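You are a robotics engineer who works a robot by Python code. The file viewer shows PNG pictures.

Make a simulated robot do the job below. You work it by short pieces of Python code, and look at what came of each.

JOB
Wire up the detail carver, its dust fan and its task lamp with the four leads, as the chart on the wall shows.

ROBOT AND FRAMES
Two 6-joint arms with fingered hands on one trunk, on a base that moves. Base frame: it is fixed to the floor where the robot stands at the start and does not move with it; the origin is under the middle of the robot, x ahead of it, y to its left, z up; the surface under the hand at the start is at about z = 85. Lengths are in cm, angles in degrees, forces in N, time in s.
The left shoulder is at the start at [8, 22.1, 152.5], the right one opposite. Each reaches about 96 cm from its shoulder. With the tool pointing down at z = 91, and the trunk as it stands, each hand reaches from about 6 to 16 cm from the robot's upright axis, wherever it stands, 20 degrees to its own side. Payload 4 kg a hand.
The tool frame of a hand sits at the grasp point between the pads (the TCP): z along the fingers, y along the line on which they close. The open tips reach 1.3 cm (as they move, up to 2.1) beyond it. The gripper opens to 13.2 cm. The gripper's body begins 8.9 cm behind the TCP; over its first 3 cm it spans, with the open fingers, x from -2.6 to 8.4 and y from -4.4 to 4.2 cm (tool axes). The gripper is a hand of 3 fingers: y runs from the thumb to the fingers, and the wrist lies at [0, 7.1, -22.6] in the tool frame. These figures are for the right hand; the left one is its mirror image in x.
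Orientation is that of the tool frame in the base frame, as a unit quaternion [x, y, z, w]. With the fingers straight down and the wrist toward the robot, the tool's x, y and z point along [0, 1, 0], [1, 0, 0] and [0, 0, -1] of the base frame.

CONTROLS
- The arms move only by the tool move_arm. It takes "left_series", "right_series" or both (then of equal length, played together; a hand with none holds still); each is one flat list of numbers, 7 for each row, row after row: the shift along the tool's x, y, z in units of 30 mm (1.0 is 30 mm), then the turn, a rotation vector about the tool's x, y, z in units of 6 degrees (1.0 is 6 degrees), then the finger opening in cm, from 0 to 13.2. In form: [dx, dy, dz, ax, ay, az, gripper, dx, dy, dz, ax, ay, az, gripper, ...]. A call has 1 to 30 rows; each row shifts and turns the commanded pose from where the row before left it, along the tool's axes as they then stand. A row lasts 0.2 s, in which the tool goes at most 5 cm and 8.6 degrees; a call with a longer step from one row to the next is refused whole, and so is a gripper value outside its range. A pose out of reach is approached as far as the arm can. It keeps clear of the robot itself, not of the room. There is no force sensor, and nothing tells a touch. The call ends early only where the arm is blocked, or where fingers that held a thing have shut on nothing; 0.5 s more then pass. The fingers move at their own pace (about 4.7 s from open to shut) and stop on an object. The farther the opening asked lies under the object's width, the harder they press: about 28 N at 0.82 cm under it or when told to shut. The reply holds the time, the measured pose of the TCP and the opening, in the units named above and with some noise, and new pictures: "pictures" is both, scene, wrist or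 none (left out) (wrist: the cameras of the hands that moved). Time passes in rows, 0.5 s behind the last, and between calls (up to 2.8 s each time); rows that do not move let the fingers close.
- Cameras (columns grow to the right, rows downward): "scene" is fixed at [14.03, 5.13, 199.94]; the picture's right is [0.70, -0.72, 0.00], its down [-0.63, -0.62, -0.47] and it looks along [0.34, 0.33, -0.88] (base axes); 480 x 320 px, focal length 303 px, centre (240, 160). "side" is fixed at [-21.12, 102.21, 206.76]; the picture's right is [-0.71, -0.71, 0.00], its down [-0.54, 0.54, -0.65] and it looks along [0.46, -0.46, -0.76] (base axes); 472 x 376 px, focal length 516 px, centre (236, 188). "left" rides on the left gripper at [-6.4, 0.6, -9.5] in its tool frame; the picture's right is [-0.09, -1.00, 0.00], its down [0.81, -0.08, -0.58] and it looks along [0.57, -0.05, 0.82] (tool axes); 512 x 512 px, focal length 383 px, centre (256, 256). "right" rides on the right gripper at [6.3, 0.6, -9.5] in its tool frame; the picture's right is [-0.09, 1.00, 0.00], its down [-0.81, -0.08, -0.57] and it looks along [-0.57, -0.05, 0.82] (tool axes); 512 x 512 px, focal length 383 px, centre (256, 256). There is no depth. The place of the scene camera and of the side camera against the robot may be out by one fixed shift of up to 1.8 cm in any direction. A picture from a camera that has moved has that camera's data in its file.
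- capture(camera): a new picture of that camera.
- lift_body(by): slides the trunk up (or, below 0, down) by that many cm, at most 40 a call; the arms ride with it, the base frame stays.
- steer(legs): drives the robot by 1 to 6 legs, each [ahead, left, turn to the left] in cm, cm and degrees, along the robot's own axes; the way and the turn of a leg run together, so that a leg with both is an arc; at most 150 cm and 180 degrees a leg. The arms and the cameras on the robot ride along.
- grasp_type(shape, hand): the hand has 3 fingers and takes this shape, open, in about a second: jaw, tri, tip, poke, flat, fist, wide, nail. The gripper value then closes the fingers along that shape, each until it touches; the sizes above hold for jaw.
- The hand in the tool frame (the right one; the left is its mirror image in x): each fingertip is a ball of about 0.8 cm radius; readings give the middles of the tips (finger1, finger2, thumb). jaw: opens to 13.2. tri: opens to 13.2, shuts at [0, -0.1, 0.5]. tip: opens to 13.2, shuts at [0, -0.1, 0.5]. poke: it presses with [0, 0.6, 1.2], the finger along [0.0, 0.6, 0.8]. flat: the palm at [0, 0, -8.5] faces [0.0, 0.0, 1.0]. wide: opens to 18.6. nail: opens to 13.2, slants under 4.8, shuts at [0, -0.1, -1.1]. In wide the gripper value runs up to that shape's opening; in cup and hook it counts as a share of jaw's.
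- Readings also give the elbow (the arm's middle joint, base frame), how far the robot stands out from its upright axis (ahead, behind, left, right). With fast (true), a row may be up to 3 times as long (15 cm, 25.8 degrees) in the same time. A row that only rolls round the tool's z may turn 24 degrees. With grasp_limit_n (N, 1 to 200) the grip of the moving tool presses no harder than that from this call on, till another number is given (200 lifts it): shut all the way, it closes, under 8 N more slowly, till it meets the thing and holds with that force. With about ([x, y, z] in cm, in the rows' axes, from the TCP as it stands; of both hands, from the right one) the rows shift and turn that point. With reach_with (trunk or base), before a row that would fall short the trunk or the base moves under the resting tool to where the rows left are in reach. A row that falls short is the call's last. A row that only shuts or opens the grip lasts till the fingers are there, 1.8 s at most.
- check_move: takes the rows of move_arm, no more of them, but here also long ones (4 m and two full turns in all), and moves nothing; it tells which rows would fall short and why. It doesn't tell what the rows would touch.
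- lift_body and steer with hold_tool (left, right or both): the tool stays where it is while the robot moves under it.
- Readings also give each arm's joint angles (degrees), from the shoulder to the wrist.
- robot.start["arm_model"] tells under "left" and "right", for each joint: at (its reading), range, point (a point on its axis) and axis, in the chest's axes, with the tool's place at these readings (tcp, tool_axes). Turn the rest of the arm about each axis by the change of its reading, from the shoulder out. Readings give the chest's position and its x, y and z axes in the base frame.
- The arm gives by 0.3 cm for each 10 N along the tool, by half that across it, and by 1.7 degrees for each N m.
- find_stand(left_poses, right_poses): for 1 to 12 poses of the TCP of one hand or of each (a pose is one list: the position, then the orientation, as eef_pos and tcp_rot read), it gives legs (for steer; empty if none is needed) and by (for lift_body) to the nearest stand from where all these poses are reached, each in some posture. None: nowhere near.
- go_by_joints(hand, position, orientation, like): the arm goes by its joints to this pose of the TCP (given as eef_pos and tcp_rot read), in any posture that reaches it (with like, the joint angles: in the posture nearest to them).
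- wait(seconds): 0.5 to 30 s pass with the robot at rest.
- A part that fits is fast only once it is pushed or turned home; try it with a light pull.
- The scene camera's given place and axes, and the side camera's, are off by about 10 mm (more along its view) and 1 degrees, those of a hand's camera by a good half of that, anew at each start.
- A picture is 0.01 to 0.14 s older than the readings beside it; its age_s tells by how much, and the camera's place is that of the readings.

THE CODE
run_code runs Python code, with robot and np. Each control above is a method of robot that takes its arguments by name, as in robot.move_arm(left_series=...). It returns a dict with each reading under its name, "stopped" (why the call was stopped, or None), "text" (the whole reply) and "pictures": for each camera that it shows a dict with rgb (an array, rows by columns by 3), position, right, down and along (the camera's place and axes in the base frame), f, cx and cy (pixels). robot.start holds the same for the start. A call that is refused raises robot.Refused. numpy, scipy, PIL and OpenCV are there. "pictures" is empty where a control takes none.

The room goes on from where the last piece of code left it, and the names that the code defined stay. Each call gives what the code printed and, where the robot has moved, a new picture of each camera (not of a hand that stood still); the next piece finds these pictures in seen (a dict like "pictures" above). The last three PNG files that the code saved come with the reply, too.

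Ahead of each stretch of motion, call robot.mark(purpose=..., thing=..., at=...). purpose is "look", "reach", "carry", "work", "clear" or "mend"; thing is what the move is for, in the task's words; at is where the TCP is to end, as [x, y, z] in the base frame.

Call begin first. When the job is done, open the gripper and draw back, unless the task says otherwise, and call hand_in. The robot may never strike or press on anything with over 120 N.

Request:
begin()

```text
The code runs in /workdir/runs/start0.
clock: 0.0
left_eef_pos: [53.3, 68.75, 113.48]
left_tcp_rot: [0.686, 0.685, 0.247, -0.004]
left_grip_width: 13.19
left_shape: jaw
left_fingertips: [[-1.23, 7.34, 0.49], [1.2, 7.39, 0.48], [0.0, -7.54, 0.39]]
left_joint angles: [41.0, 37.0, 0.0, 78.1, -30.4, -115.5, -47.1]
left_elbow: [27.55, 39.01, 124.95]
right_eef_pos: [61.05, 1.68, 98.69]
right_tcp_rot: [0.707, 0.707, -0.002, 0.0]
right_grip_width: 13.2
right_shape: jaw
right_fingertips: [[1.2, 7.38, 0.47], [-1.19, 7.4, 0.52], [-0.02, -7.52, 0.38]]
right_joint angles: [-21.4, 50.7, 0.0, 28.1, 15.1, -115.9, 23.4]
right_elbow: [37.24, -10.73, 131.61]
trunk travel left (down, up): [-77.8, 6.2]
robot x, y, heading: [0.01, -0.14, 0.1]
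stands out: [74.6, 29.0, 70.6, 31.1]
chest position: [0.6, 0.24, 152.47]
chest axes: [[1.0, 0.0, -0.0033], [0.0, 1.0, -0.0018], [0.0033, 0.0018, 1.0]]
at 0 s; pictures: scene, right, left, side
```

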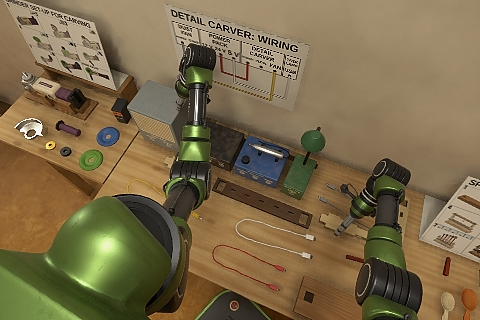

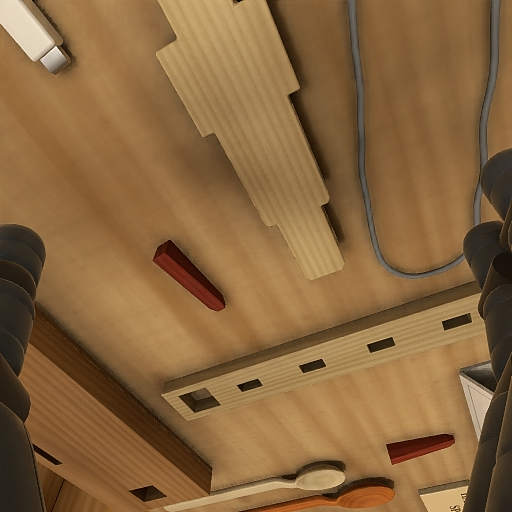

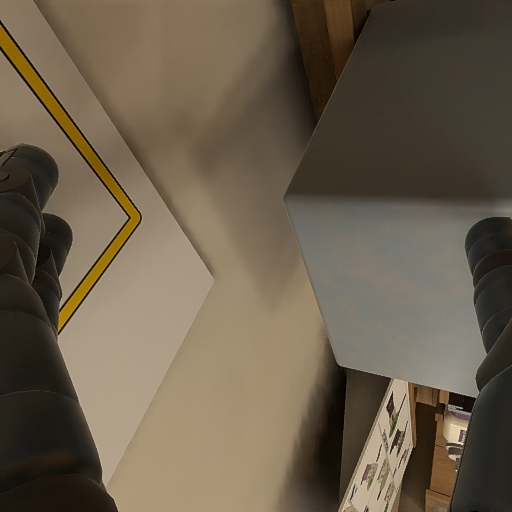

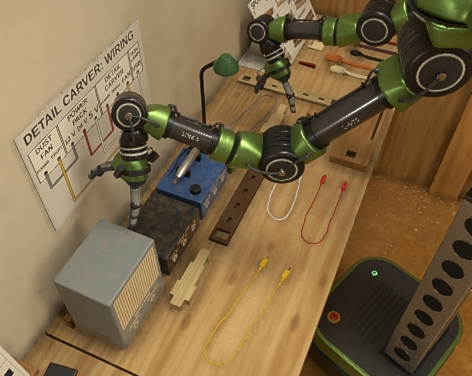

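```python
from PIL import Image
import os
print(os.getcwd())
print(robot.start.keys())
print(robot.start['arm_model'])
P=robot.start['pictures']
for k,v in P.items():
    print(k,{a:b for a,b in v.items() if a!='rgb'},v['rgb'].shape)
def up(pic,name,box=None,s=3):
    im=Image.fromarray(np.asarray(pic['rgb'] if isinstance(pic,dict) else pic).astype(np.uint8))
    if box: im=im.crop(box)
    im=im.resize((int(im.width*s),int(im.height*s)),Image.LANCZOS); im.save(name)
up(P['scene'],'a.png',None,3)
up(P['side'],'b.png',None,3)
up(P['scene'],'c.png',(150,0,330,120),7)
```

```text
/workdir/runs/start0
dict_keys(['stopped', 'text', 'clock', 'left_eef_pos', 'left_tcp_rot', 'left_grip_width', 'left_shape', 'left_fingertips', 'left_joint angles', 'left_elbow', 'right_eef_pos', 'right_tcp_rot', 'right_grip_width', 'right_shape', 'right_fingertips', 'right_joint angles', 'right_elbow', 'trunk travel left (down, up)', 'robot x, y, heading', 'stands out', 'chest position', 'chest axes', 'pictures', 'arm_model'])
{'left': {'at': [40.99, 37.01, 0.0, 78.07, -30.43, -115.51, -47.11], 'range': [[-107.0, 107.0], [-66.0, 124.0], [0.0, 0.0], [2.0, 147.0], [-164.0, 164.0], [-115.0, 115.0], [-172.0, 172.0]], 'point': [[7.47, 21.79, 10.44], [7.5, 21.81, 0.08], [12.64, 26.27, -8.88], [26.91, 38.65, -27.49], [35.61, 46.21, -26.24], [51.47, 60.01, -16.31], [49.07, 62.16, -22.53]], 'axis': [[-0.0033, -0.0018, 1.0], [0.656, -0.7548, 0.0008], [0.0, 0.0, 0.0], [0.656, -0.7548, 0.0008], [-0.6822, -0.5934, -0.4272], [0.7292, -0.5091, -0.4573], [0.3424, -0.3071, 0.888]], 'slides': [False, False, False, False, False, False, False], 'tcp': [52.52, 68.3, -38.43], 'tool_axes': [[-0.0621, 0.9356, 0.3476], [0.9382, -0.064, 0.34], [0.3404, 0.3472, -0.8738]]}, 'right': {'at': [-21.39, 50.7, 0.0, 28.11, 15.1, -115.89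, 23.43], 'range': [[-107.0, 107.0], [-66.0, 124.0], [0.0, 0.0], [2.0, 147.0], [-164.0, 164.0], [-115.0, 115.0], [-172.0, 172.0]], 'point': [[7.47, -22.37, 10.36], [7.5, -22.36, 0.0], [15.63, -19.17, -7.09], [36.82, -10.86, -20.7], [46.15, -7.2, -26.51], [67.41, 1.13, -30.94], [62.94, 1.15, -36.32]], 'axis': [[0.0033, 0.0018, -1.0], [0.3648, -0.9311, -0.0005], [0.0, 0.0, 0.0], [0.3648, -0.9311, -0.0005], [0.914, 0.3582, -0.1904], [0.3059, -0.9169, -0.2562], [-0.6388, 0.0018, -0.7694]], 'slides': [False, False, False, False, False, False, False], 'tcp': [60.46, 1.19, -53.53], 'tool_axes': [[-0.0001, 1.0, 0.0024], [1.0, 0.0, 0.0052], [0.0052, 0.0024, -1.0]]}}
scene {'position': array([ 14.03,   5.13, 199.94]), 'right': array([ 0.6982, -0.7159,  0.    ]), 'down': array([-0.6323, -0.6166, -0.4691]), 'along': array([ 0.3358,  0.3275, -0.8831]), 'f': 302.6, 'cx': 240.0, 'cy': 160.0, 'age_s': 0.098} (320, 480, 3)
right {'position': array([ 61.62,   7.85, 108.06]), 'right': array([ 9.957e-01, -9.260e-02, -4.000e-04]), 'down': array([-0.0754, -0.8137,  0.5763]), 'along': array([-0.0537, -0.5739, -0.8172]), 'f': 383.1, 'cx': 256.0, 'cy': 256.0, 'age_s': 0.084} (512, 512, 3)
left {'position': array([ 51.09,  59.51, 119.9 ]), 'right': array([-0.9313, -0.0239, -0.3635]), 'down': array([-0.3112,  0.5707,  0.7599]), 'along': array([ 0.1894,  0.8208, -0.5389]), 'f': 383.1, 'cx': 256.0, 'cy': 256.0, 'age_s': 0.083} (512, 512, 3)
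side {'position': array([-21.12, 102.21, 206.76]), 'right': array([-0.7056, -0.7086,  0.    ]), 'down': array([-0.5402,  0.5379, -0.6472]), 'along': array([ 0.4587, -0.4567, -0.7623]), 'f': 516.5, 'cx': 236.0, 'cy': 188.0, 'age_s': 0.097} (376, 472, 3)
at 0 s; pictures: a.png, b.png, c.png
```

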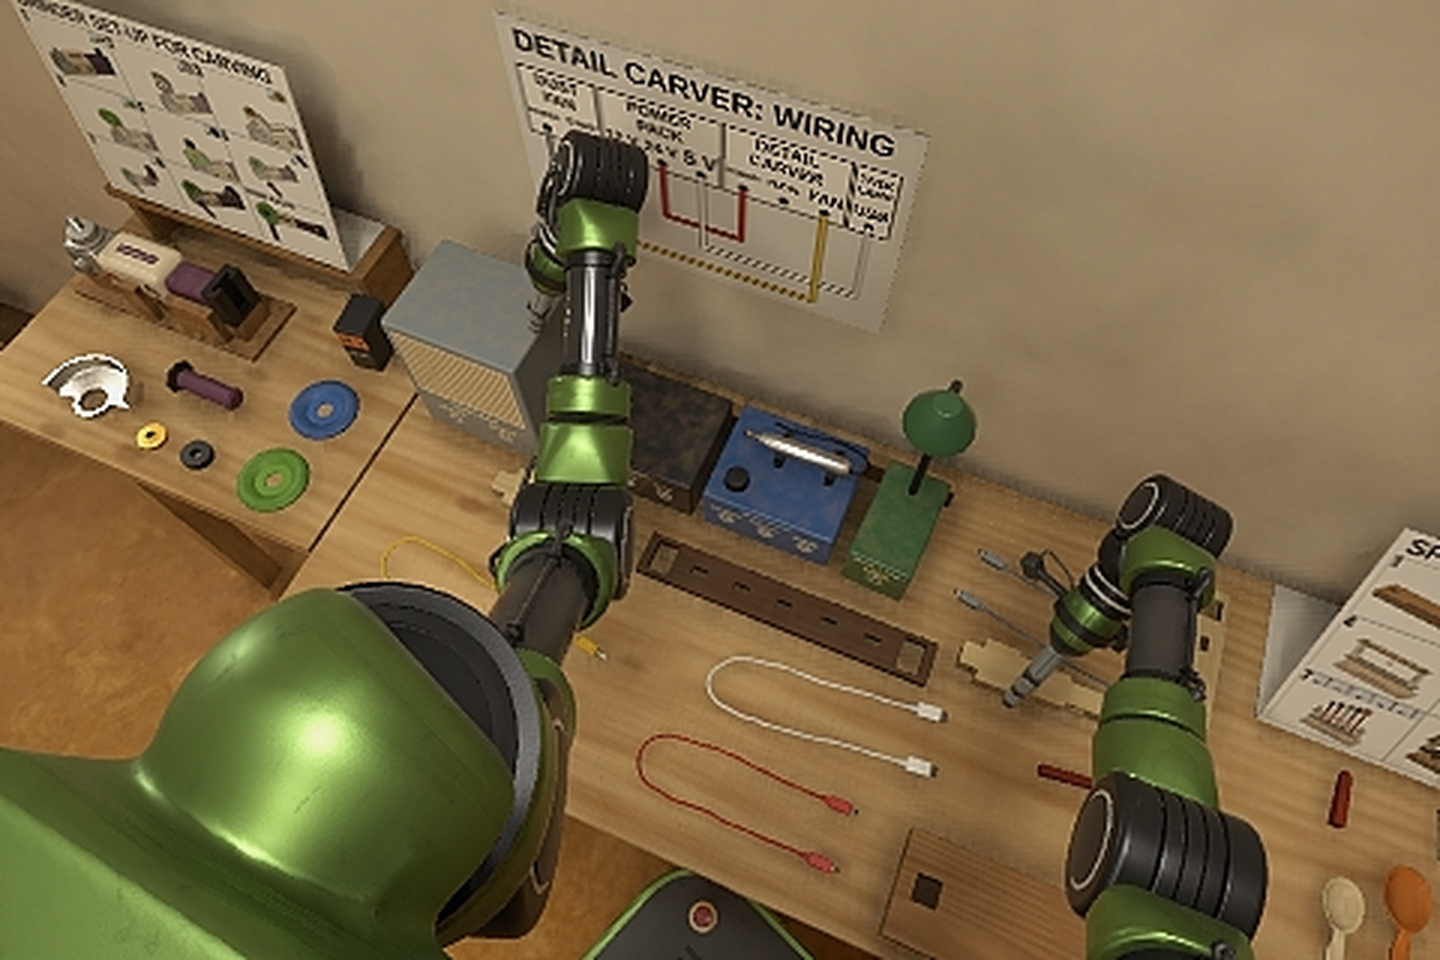

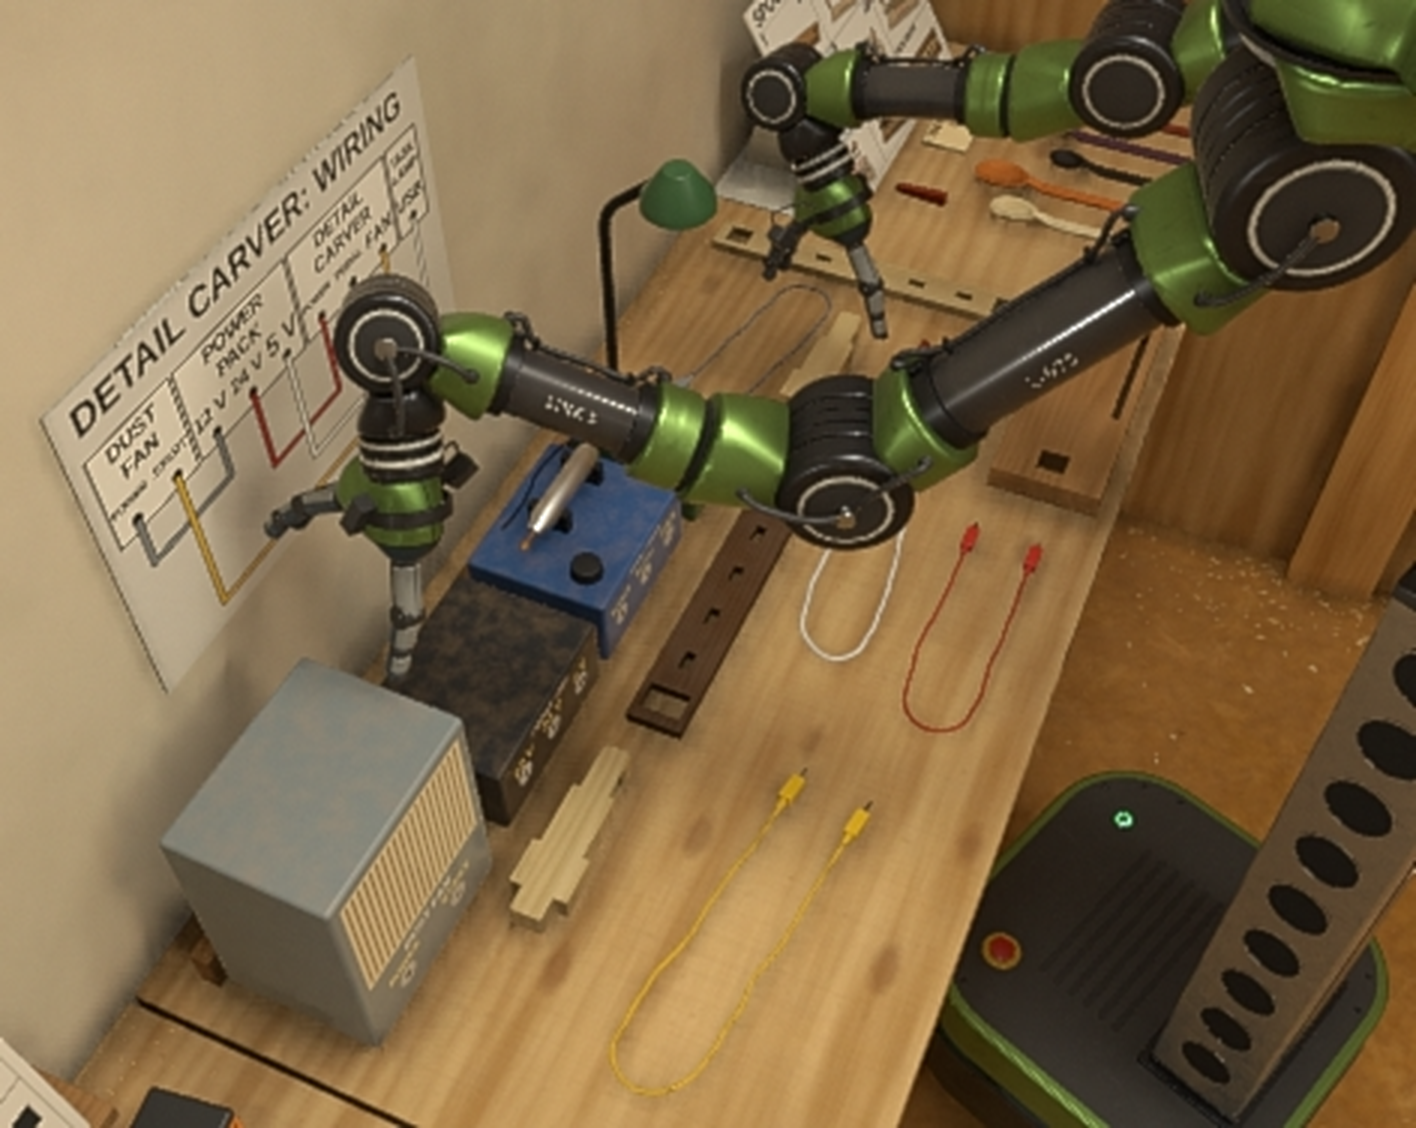

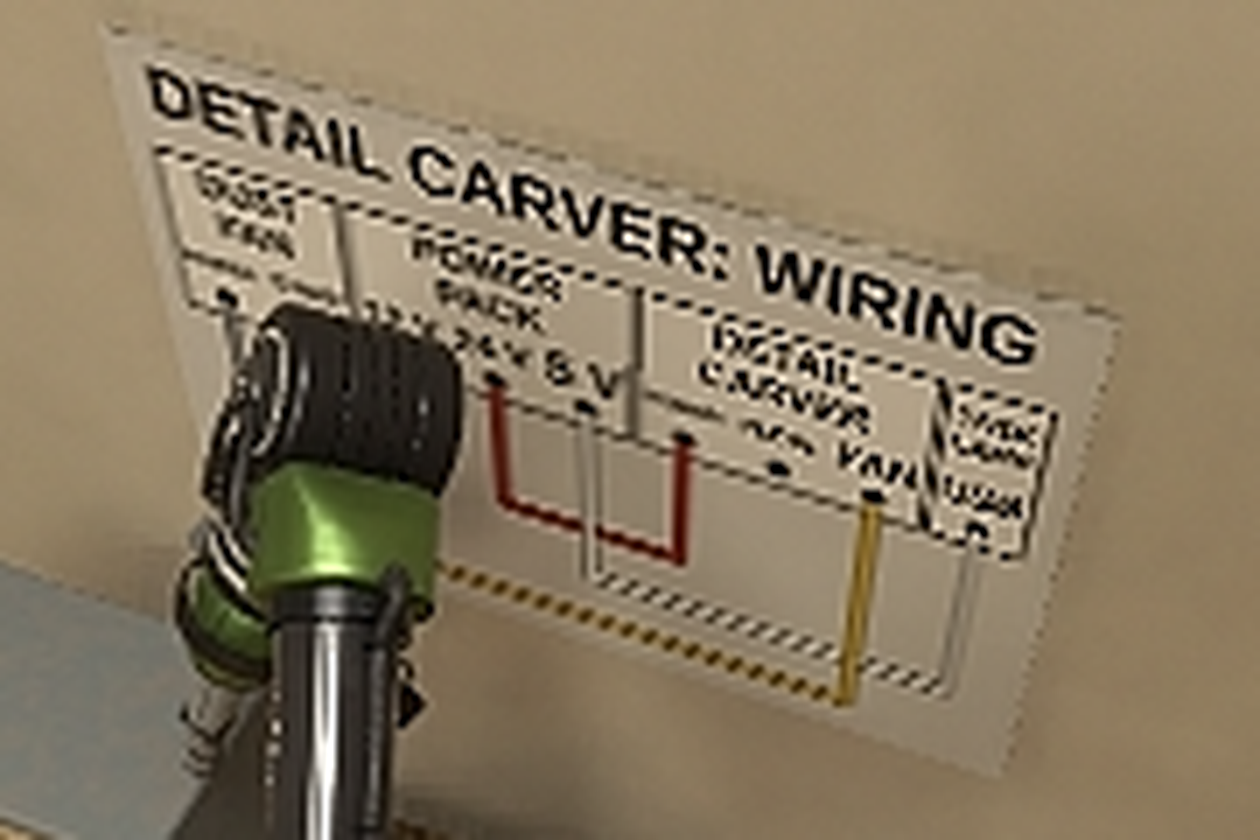

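```python
import cv2
from scipy.spatial.transform import Rotation as Rot, Slerp
def cap(cam,n=1):
    ps=[robot.capture(camera=cam)['pictures'][cam] for i in range(n)]
    p=dict(ps[-1]); p['rgb']=np.clip(np.mean([q['rgb'].astype(float) for q in ps],0),0,255).astype(np.uint8)
    return p
def ray(p,u,v):
    d=np.array(p['along'])+np.array(p['right'])*(u-p['cx'])/p['f']+np.array(p['down'])*(v-p['cy'])/p['f']
    return np.array(p['position'],float),d/np.linalg.norm(d)
def onz(p,u,v,z):
    o,d=ray(p,u,v); return o+d*(z-o[2])/d[2]
def proj(p,X):
    X=np.asarray(X,float)-p['position']
    w=X@p['along']; return np.stack([p['cx']+p['f']*(X@p['right'])/w,p['cy']+p['f']*(X@p['down'])/w],-1)
def tri(obs):
    A=np.zeros((3,3));b=np.zeros(3)
    for p,u,v in obs:
        o,d=ray(p,u,v);M=np.eye(3)-np.outer(d,d);A+=M;b+=M@o
    X=np.linalg.solve(A,b)
    return X,[np.round(proj(p,X)-[u,v],1).tolist() for p,u,v in obs]
def ortho(p,z,x0,x1,y0,y1,s=10,name=None,grid=10):
    xs=x1-(np.arange(int((x1-x0)*s))+.5)/s; ys=y1-(np.arange(int((y1-y0)*s))+.5)/s
    Y,X=np.meshgrid(ys,xs); uv=proj(p,np.stack([X,Y,np.full_like(X,z)],-1)).astype(np.float32)-0.5
    im=cv2.remap(p['rgb'],uv[...,0],uv[...,1],cv2.INTER_CUBIC)
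    if grid:
        for x in range(int(np.ceil(x0/grid))*grid,int(x1)+1,grid):
            for y in range(int(np.ceil(y0/grid))*grid,int(y1)+1,grid):
                c=(int((y1-y)*s),int((x1-x)*s)); cv2.drawMarker(im,c,(0,255,255),0,8,1); cv2.putText(im,f'{x},{y}',(c[0]+2,c[1]-2),0,0.35,(0,255,255),1)
    if name: Image.fromarray(im).save(name)
    return im
S0=cap('scene',6);D0=cap('side',6)
r=robot.capture(camera='right'); print(r['text'])
ortho(S0,85.5,0,100,-30,110,10,'a.png');ortho(D0,85.5,0,100,-30,110,10,'b.png')
for a,b in [((840/3,805/3),(970/3,540/3)),((820/3,861/3),(1032/3,560/3)),((590/3,647/3),(791/3,789/3)),((736/3,477/3),(586/3,566/3))]:
    print(tri([(S0,*a),(D0,*b)]))
```

```text
taken
(array([36.14106968,  6.39128934, 83.45229266]), [[-0.3, 0.7], [-0.8, -0.4]])
(array([29.73827172,  3.9731428 , 83.45405709]), [[-0.2, 0.6], [-0.6, -0.3]])
(array([28.04047145, 42.75733579, 84.44375372]), [[-0.3, 0.6], [-0.8, -0.5]])
(array([55.55760143, 43.01673621, 93.84529827]), [[-0.6, 1.4], [-1.7, -1.3]])
at 0 s; pictures: a.png, b.png
```

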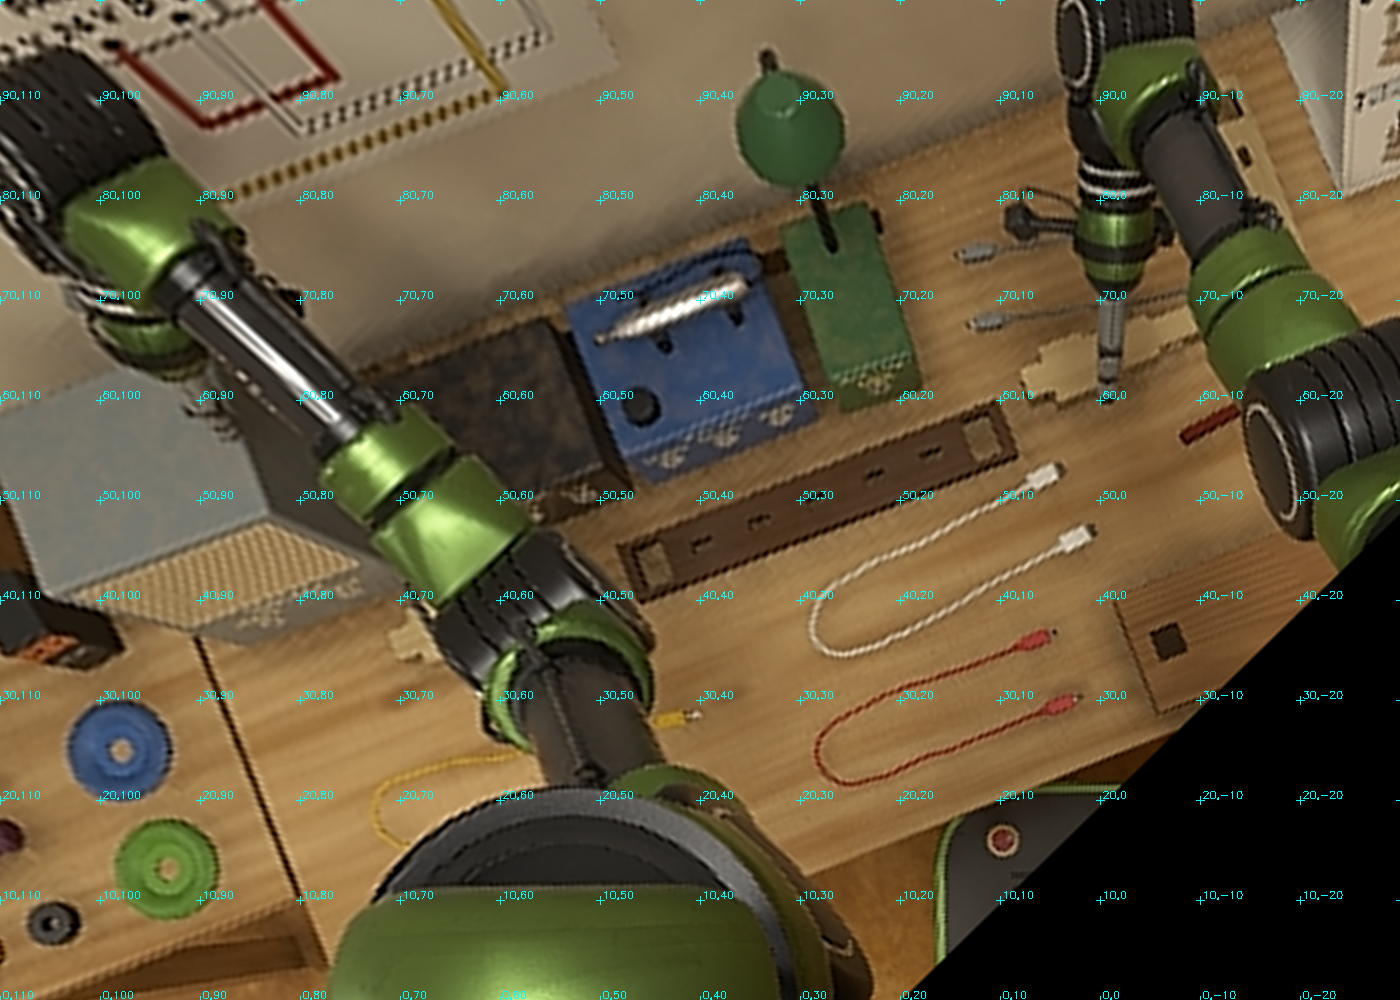

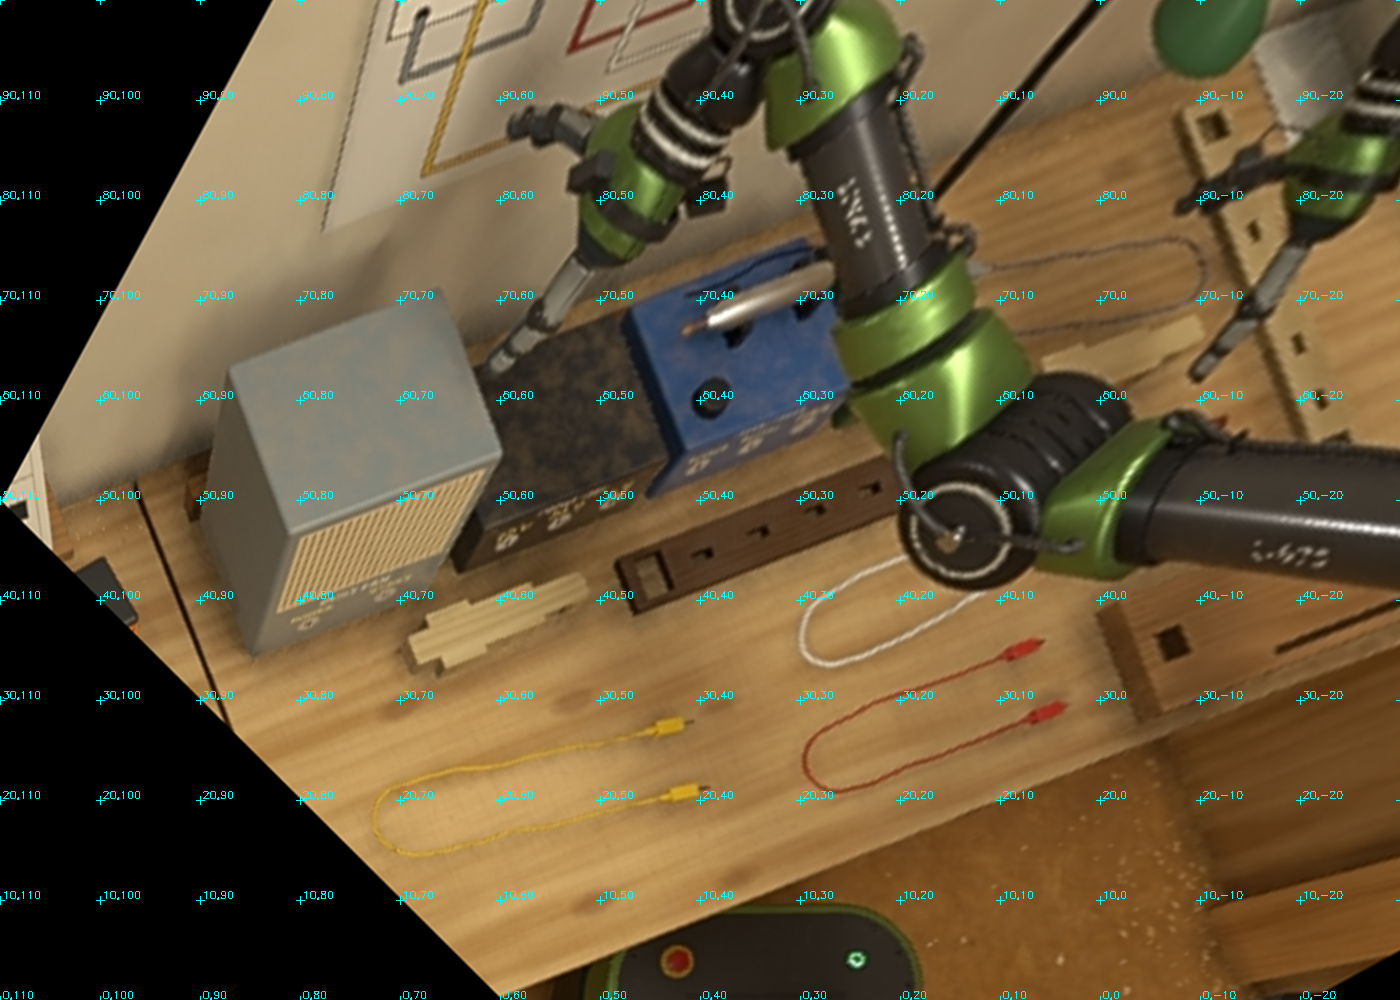

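```python
S0=cap('scene',16);D0=cap('side',16);R0=cap('right',6);L0=cap('left',4)
TH=np.radians(21.7)
def setframe(th):
    global TH,N,T,B
    TH=th;N=np.array([np.cos(th),np.sin(th),0]);T=np.array([-np.sin(th),np.cos(th),0]);B=np.stack([N,T,[0,0,1]],1)
setframe(TH)
Z=np.array([0,0,1.])
def W(a,b,z): return B@np.array([a,b,z],float)
def Bf(p): return np.asarray(p)@B
def plane(p,O,U,V,w,h,s):
    uu,vv=np.meshgrid((np.arange(int(w*s))+.5)/s,(np.arange(int(h*s))+.5)/s)
    X=O+uu[...,None]*U+vv[...,None]*V
    uv=proj(p,X).astype(np.float32)-0.5
    return cv2.remap(p['rgb'],uv[...,0],uv[...,1],cv2.INTER_CUBIC)
def front(p,a,b1,b0,z1,z0,s): return plane(p,W(a,b1,z1),-T,-Z,b1-b0,z1-z0,s)
def top(p,z,a1,a0,b1,b0,s,grid=0):
    im=plane(p,W(a1,b1,z),-T,-N,b1-b0,a1-a0,s)
    if grid:
        for a in np.arange(np.ceil(a0/grid)*grid,a1+.01,grid):
            for b in np.arange(np.ceil(b0/grid)*grid,b1+.01,grid):
                c=(int((b1-b)*s),int((a1-a)*s)); cv2.drawMarker(im,c,(0,255,255),0,6,1); cv2.putText(im,f'{a:g},{b:g}',(c[0]+2,c[1]-2),0,0.33,(0,255,255),1)
    return im
def save(im,n): Image.fromarray(im).save(n)
save(np.vstack([front(S0,64,72,-8,100,82,18),front(D0,64,72,-8,100,82,18)]),'a.png')
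save(np.vstack([top(S0,85.3,85,20,85,-50,10,10),top(D0,85.3,85,20,85,-50,10,10)]),'b.png')
up(R0,'c.png',(0,0,128,128),7)
```

```text
at 0 s; pictures: a.png, b.png, c.png
```

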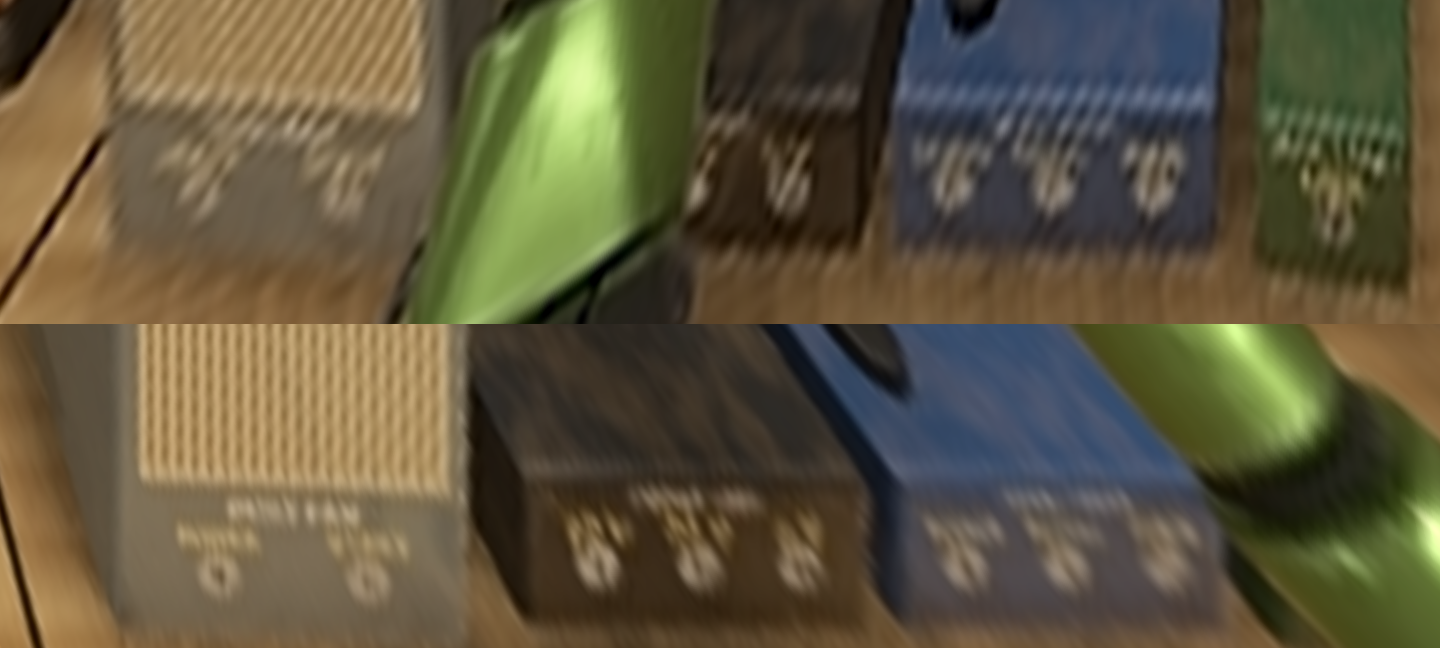

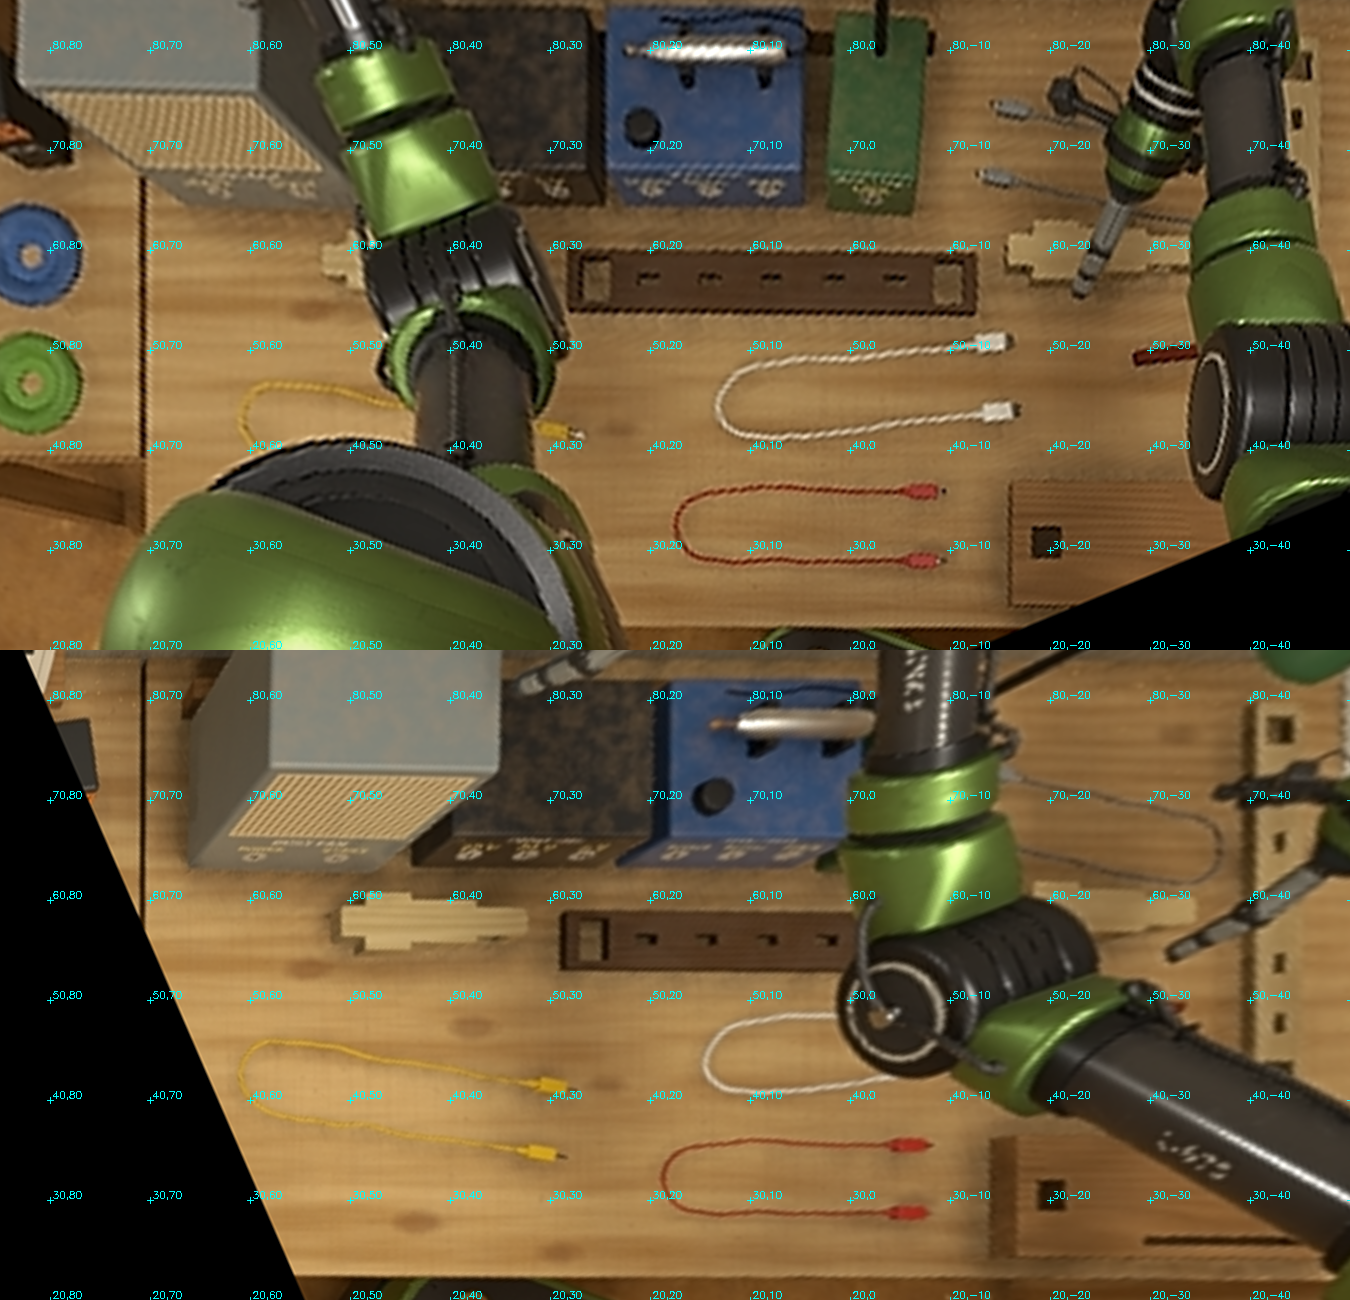

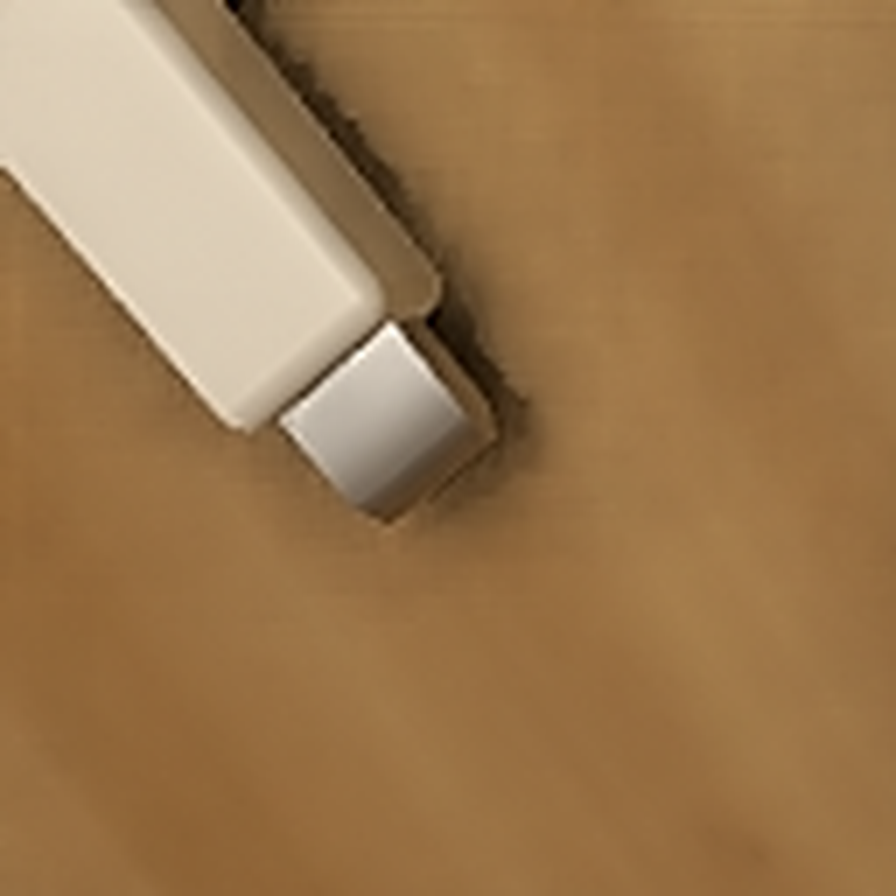

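```python
for nm,a,b in [('lampshade',(939/3,422/3),(678/3,197/3)),('fan top FL',(383/3,322/3),(330/3,913/3)),('fan top FR',(515/3,376/3),(460/3,716/3)),('fan top BL',(443/3,240/3),(163/3,843/3)),('chartTL',(497/3,11/3),(40/3,415/3)),('chartTR',(932/3,133/3),(414/3,56/3))]:
    X,e=tri([(S0,*a),(D0,*b)]);print(nm,Bf(X).round(1),e)
# right cam vs scene
for nm,a,b in [('whitetip',(945/3,716/3),(62,66)),('wedge',(1039/3,769/3),(161,250))]:
    X,e=tri([(S0,*a),(R0,*b)]);print(nm,Bf(X).round(1),e)
save(top(R0,85.0,80,35,-5,-60,22,5),'a.png')
AM=robot.start['arm_model']
IDX=[0,1,3,4,5,6]
def fk(h,q):
    m=AM[h];R=np.eye(3);t=np.zeros(3);pts=[]
    for i in range(7):
        p=np.array(m['point'][i]);pts.append(R@p+t)
        if i==2: continue
        ax=np.array(m['axis'][i]);ax=ax/np.linalg.norm(ax)
        Ri=Rot.from_rotvec(ax*np.radians(q[i]-m['at'][i])).as_matrix()
        t=R@(p-Ri@p)+t;R=R@Ri
    return R@np.array(m['tcp'])+t,R@Rot.from_matrix(np.array(m['tool_axes']).T).as_matrix(),pts
st=robot.start
CA=np.array(st['chest axes']).T;CP=np.array(st['chest position'])
for h in ['left','right']:
    p,R,pts=fk(h,st[h+'_joint angles'])
    print(CA@p+CP,st[h+'_eef_pos'],Rot.from_matrix(CA@R).as_quat(),st[h+'_tcp_rot'])
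    print([ (R.T@(x-p)).round(1) for x in pts[4:]], R.T@np.array(AM[h]['axis'][6]))
    print(Bf(st[h+'_eef_pos']))
print([x for x in dir(robot) if not x.startswith('_')])
```

```text
lampshade [ 67.1  -2.3 122. ] [[-0.8, 1.7], [-1.5, -1.5]]
fan top FL [ 63.6  65.9 108.4] [[-0.7, 1.6], [-2.5, -1.9]]
fan top FR [ 63.6  47.2 107.5] [[-0.4, 0.9], [-1.2, -0.9]]
fan top BL [ 78.   65.8 108.4] [[-0.8, 2.0], [-3.1, -2.5]]
chartTL [ 85.9  54.6 138.8] [[-0.9, 3.5], [-4.0, -4.3]]
chartTR [ 86.3   7.9 138. ] [[-2.0, 4.6], [-3.4, -4.7]]
whitetip [ 50.3 -14.9  88.1] [[-1.9, -1.3], [8.0, 18.3]]
wedge [ 48.2 -26.7  87.2] [[-3.8, -0.3], [12.8, 14.4]]
[ 52.99560454  68.4741055  113.75183868] [53.3, 68.75, 113.48] [ 0.68510572  0.68431228  0.24967649 -0.00291789] [0.686, 0.685, 0.247, -0.004]
[array([-15.4, -10.3, -24.1]), array([ -0. ,   7.1, -22.6]), array([ -0. ,   2.6, -17.2])] [-2.12021835e-05  6.43370125e-01 -7.65615473e-01]
[ 74.94285563  44.17036213 113.48      ]
[60.87029148  1.34400135 98.73488048] [61.05, 1.68, 98.69] [7.06869141e-01 7.07343783e-01 8.47486214e-04 2.67859706e-04] [0.707, 0.707, -0.002, 0.0]
[array([ -8.3, -14.2, -27.1]), array([ -0. ,   7.1, -22.6]), array([  0. ,   2.6, -17.2])] [ 2.19338443e-04 -6.42544793e-01  7.66277483e-01]
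[ 57.34471804 -21.01209681  98.69      ]
['Refused', 'start']
at 0 s; pictures: a.png
```

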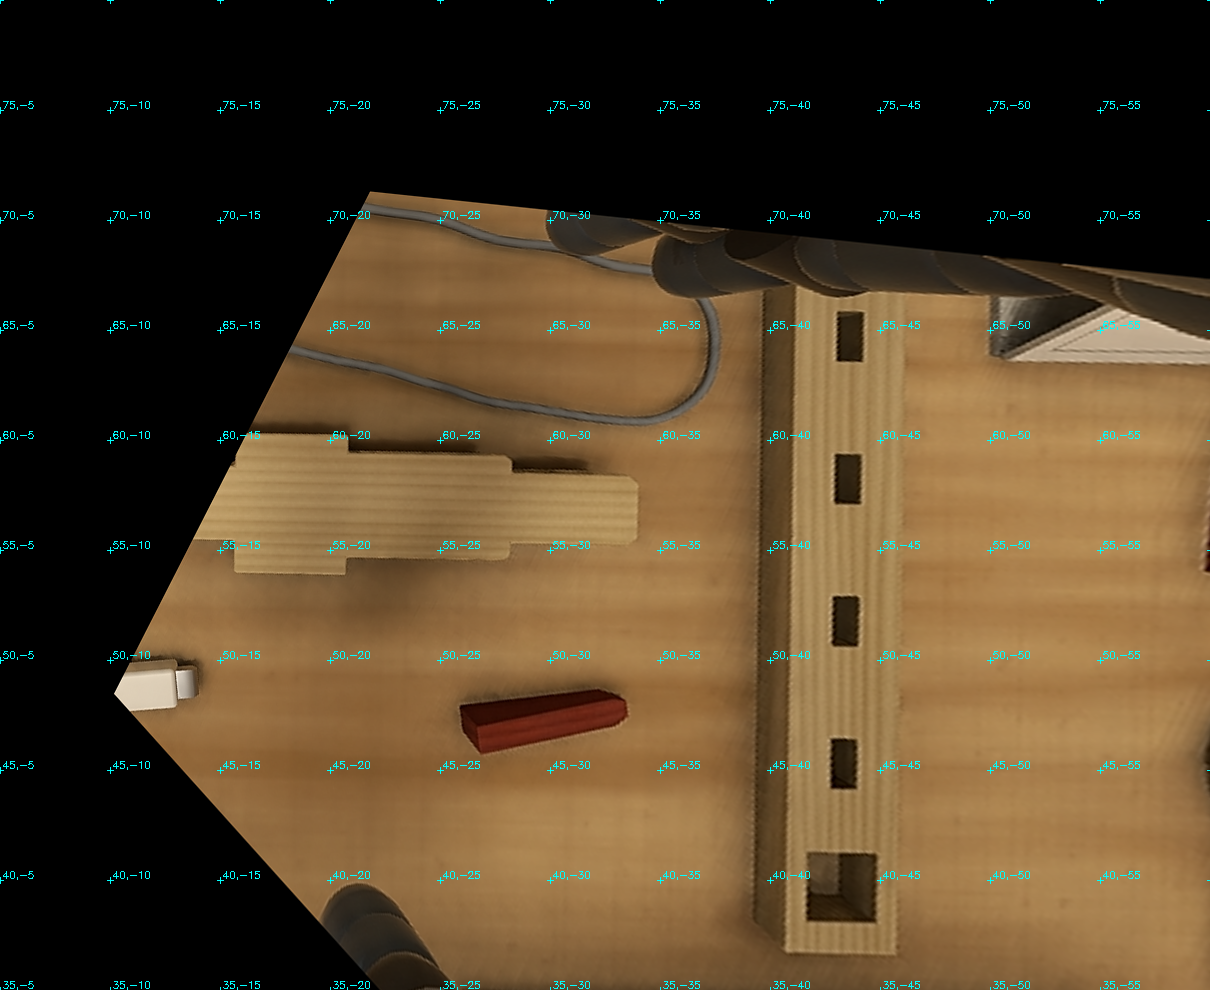

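```python
from scipy.optimize import least_squares
from scipy.interpolate import PchipInterpolator, CubicSpline
ST=dict(robot.start)
def upd(r):
    for k,v in r.items():
        if k not in('pictures',): ST[k]=v
def pose(h): return np.array(ST[h+'_eef_pos'],float),Rot.from_quat(ST[h+'_tcp_rot']).as_matrix()
F0={'left':np.diag([1.,-1,-1]),'right':np.diag([-1.,1,-1])}
def ori(h,psi,tilt=0,roll=0):  # heading of plug in bench frame, nose-up tilt, roll
    return B@Rot.from_euler('ZYX',[psi,-tilt,roll],degrees=True).as_matrix()@F0[h]
def angs(h,R):
    e=Rot.from_matrix(B.T@R@F0[h]).as_euler('ZYX',degrees=True);return np.array([e[0],-e[1],e[2]])
def v6(h,pr=None):
    p,R=pr if pr else pose(h); return np.r_[Bf(p),angs(h,R)]
CMD={h:pose(h) for h in('left','right')}
GR={'left':13.2,'right':13.2}
def chest(): return np.array(ST['chest position']),np.array(ST['chest axes']).T
def ik(h,p,R,q0,ch=None):
    cp,ca=ch if ch else chest()
    pl=ca.T@(p-cp);Rl=ca.T@R
    rg=np.array(AM[h]['range'])[IDX]
    def f(x):
        q=np.zeros(7);q[IDX]=x;pp,RR,_=fk(h,q)
        return np.r_[pp-pl,Rot.from_matrix(RR@Rl.T).as_rotvec()*30]
    s=least_squares(f,np.clip(np.array(q0)[IDX],rg[:,0]+.01,rg[:,1]-.01),bounds=(rg[:,0],rg[:,1]))
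    q=np.zeros(7);q[IDX]=s.x
    pts=[Bf(ca@x+cp) for x in fk(h,q)[2]]
    return q,np.linalg.norm(s.fun),pts
def path(h,wps,vl=3.5,va=7.5,n=None,ease=True):
    # wps: [a,b,z,psi,tilt,roll,grip] in bench frame
    s=np.r_[v6(h,CMD[h]),GR[h]];w=np.array([s]+[list(x) for x in wps],float)
    w[0,3]+=360*np.round((w[1,3]-w[0,3])/360)
    d=np.maximum(np.maximum(np.linalg.norm(np.diff(w[:,:3],axis=0),axis=1)/vl,np.linalg.norm(np.diff(w[:,3:6],axis=0),axis=1)/va),1e-2)
    t=np.r_[0,np.cumsum(d)];f=PchipInterpolator(t,w)
    tt=np.linspace(0,t[-1],400);ww=f(tt)
    c=np.r_[0,np.cumsum(np.maximum(np.maximum(np.linalg.norm(np.diff(ww[:,:3],axis=0),axis=1)/vl,np.linalg.norm(np.diff(ww[:,3:6],axis=0),axis=1)/va),1e-6))]
    if n is None: n=max(1,int(np.ceil(c[-1]+(1.6 if ease and c[-1]>1 else 0))))
    wt=np.ones(n)
    if ease and n>2:
        wt[0]=.5;wt[-1]=.35
        if n>4: wt[1]=.85;wt[-2]=.7
    return f(np.interp(np.cumsum(wt)/wt.sum()*c[-1],c,tt))
def rows(h,pts):
    p,R=CMD[h];out=[]
    for x in pts:
        p2=W(*x[:3]);R2=ori(h,*x[3:6])
        out+=list(R.T@(p2-p)/3)+list(np.degrees(Rot.from_matrix(R.T@R2).as_rotvec())/6)+[float(np.clip(x[6],0,13.2))]
        p,R=p2,R2
    return [float(v) for v in out],(p,R)
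def sim(h,pts,every=3,ch=None,q=None):
    q=ST[h+'_joint angles'] if q is None else q
    for i,x in enumerate(pts):
        q,e,P_=ik(h,W(*x[:3]),ori(h,*x[3:6]),q,ch)
        if i%every==0 or i==len(pts)-1 or e>.05: print(i,np.round(x[:6],1),'q',q[IDX].round(0),'e%.2f'%e,'elb',P_[3].round(0),'wr',P_[5].round(0))
    return q
np.set_printoptions(suppress=True,precision=2,linewidth=170)
print(v6('left'),v6('right'))
WL=[[68,40,116,60,17,-14,11],[52,42,103,22,8,0,7],[50,25,98,-8,4,0,5],[49,8,95,-42,0,0,4],[49,-8,92,-85,0,0,4]]
pl=path('left',WL);sim('left',pl)
pr=path('right',[[50,-35,104,-170,0,0,13.2]]);sim('right',pr)
r=robot.capture(camera='left');print(r.keys())
print(Bf(onz(D0,410,358,22)),onz(D0,410,358,22),onz(D0,345,275,22),onz(S0,225,290,22))
```

```text
[ 74.94  44.17 113.48  71.94  20.13 -20.75] [  57.34  -21.01   98.69 -111.7     0.16   -0.16]
0 [ 73.7  43.2 114.2  70.1  19.6 -19.6] q [  41.   36.   79.  -31. -115.  -50.] e1.22 elb [ 39.  26. 124.] wr [ 70.  36. 136.]
1 [ 71.6  41.5 115.3  66.6  18.7 -17.4] q [  40.   33.   85.  -33. -115.  -55.] e3.13 elb [ 38.  25. 123.] wr [ 68.  35. 136.]
2 [ 68.6  40.1 116.   61.2  17.3 -14.6] q [  40.   28.   93.  -35. -115.  -63.] e4.69 elb [ 36.  24. 121.] wr [ 65.  34. 135.]
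3 [ 65.3  40.1 115.4  54.9  15.7 -11.5] q [  41.   24.   99.  -38. -115.  -72.] e4.65 elb [ 33.  24. 120.] wr [ 62.  34. 135.]
4 [ 62.3  40.4 113.7  49.2  14.2  -8.7] q [  42.   20.  102.  -40. -115.  -79.] e3.63 elb [ 31.  23. 119.] wr [ 60.  34. 134.]
5 [ 59.6  40.8 111.6  44.   12.9  -6.2] q [  43.   17.  105.  -41. -115.  -85.] e2.06 elb [ 30.  23. 118.] wr [ 58.  34. 133.]
6 [ 57.1  41.2 109.2  38.7  11.5  -3.9] q [  44.   15.  106.  -42. -115.  -90.] e0.08 elb [ 28.  22. 117.] wr [ 57.  34. 132.]
9 [ 51.7  41.7 102.3  18.9   7.5   0. ] q [  47.    4.  109.  -39.  -98. -104.] e0.00 elb [ 21.  20. 115.] wr [ 51.  34. 125.]
12 [50.5 32.3 99.4  2.7  5.3  0. ] q [  35.   -5.  114.  -38.  -94. -106.] e0.00 elb [ 16.  18. 115.] wr [ 49.  25. 122.]
15 [ 49.8  22.2  97.4 -13.3   3.3   0. ] q [  18.  -10.  115.  -39.  -93. -105.] e0.00 elb [ 13.  18. 115.] wr [ 47.  16. 120.]
18 [ 49.1  12.   95.7 -33.1   0.4   0. ] q [   1.  -10.  112.  -39.  -91. -107.] e0.00 elb [ 13.  18. 115.] wr [ 45.   6. 118.]
21 [ 49.    2.6  94.  -55.2   0.    0. ] q [ -13.   -7.  106.  -37.  -84. -112.] e0.00 elb [ 15.  18. 115.] wr [ 43.  -1. 117.]
24 [ 49.   -5.5  92.5 -77.3   0.    0. ] q [ -21.   -3.  100.  -33.  -74. -122.] e0.00 elb [ 17.  16. 115.] wr [ 42.  -7. 115.]
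26 [ 49.  -8.  92. -85.   0.   0.] q [ -23.   -2.   98.  -31.  -70. -126.] e0.00 elb [ 18.  16. 115.] wr [ 42.  -9. 115.]
0 [  56.9  -21.8   99.  -115.2    0.2   -0.2] q [ -21.   52.   26.   17. -115.   26.] e0.33 elb [ 31. -24. 132.] wr [ 64. -25. 121.]
1 [  56.2  -23.3   99.5 -121.1    0.1   -0.1] q [ -19.   51.   28.   19. -115.   31.] e1.19 elb [ 31. -25. 132.] wr [ 64. -27. 121.]
2 [  55.3  -24.9  100.2 -128.     0.1   -0.1] q [ -17.   50.   30.   23. -115.   36.] e2.14 elb [ 30. -26. 131.] wr [ 63. -29. 121.]
3 [  54.4  -26.6  100.8 -135.     0.1   -0.1] q [ -14.   47.   35.   26. -115.   43.] e2.99 elb [ 29. -27. 130.] wr [ 62. -32. 121.]
4 [  53.5  -28.3  101.4 -141.9    0.1   -0.1] q [ -12.   43.   43.   29. -115.   50.] e3.63 elb [ 27. -28. 128.] wr [ 61. -34. 122.]
5 [  52.7  -29.9  102.1 -148.8    0.1   -0.1] q [ -10.   38.   53.   32. -115.   57.] e3.90 elb [ 25. -29. 125.] wr [ 58. -36. 122.]
6 [  51.8  -31.6  102.7 -155.8    0.    -0. ] q [  -8.   33.   63.   35. -115.   64.] e3.78 elb [ 22. -29. 123.] wr [ 56. -37. 123.]
7 [  50.9  -33.3  103.3 -162.7    0.    -0. ] q [  -6.   30.   69.   38. -115.   70.] e3.38 elb [ 21. -30. 122.] wr [ 54. -39. 124.]
8 [  50.3  -34.4  103.8 -167.6    0.    -0. ] q [  -4.   29.   73.   39. -115.   74.] e2.98 elb [ 20. -30. 121.] wr [ 52. -41. 125.]
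9 [  50.  -35.  104. -170.    0.    0.] q [  -3.   28.   75.   40. -115.   76.] e2.76 elb [ 19. -30. 121.] wr [ 51. -41. 125.]
dict_keys(['stopped', 'text', 'taken', 'pictures'])
[-10.54   8.51  22.  ] [-12.94   4.01  22.  ] [25.28 -7.13 22.  ] [18.88 21.22 22.  ]
at 0 s; pictures: none, as the robot has not moved
```

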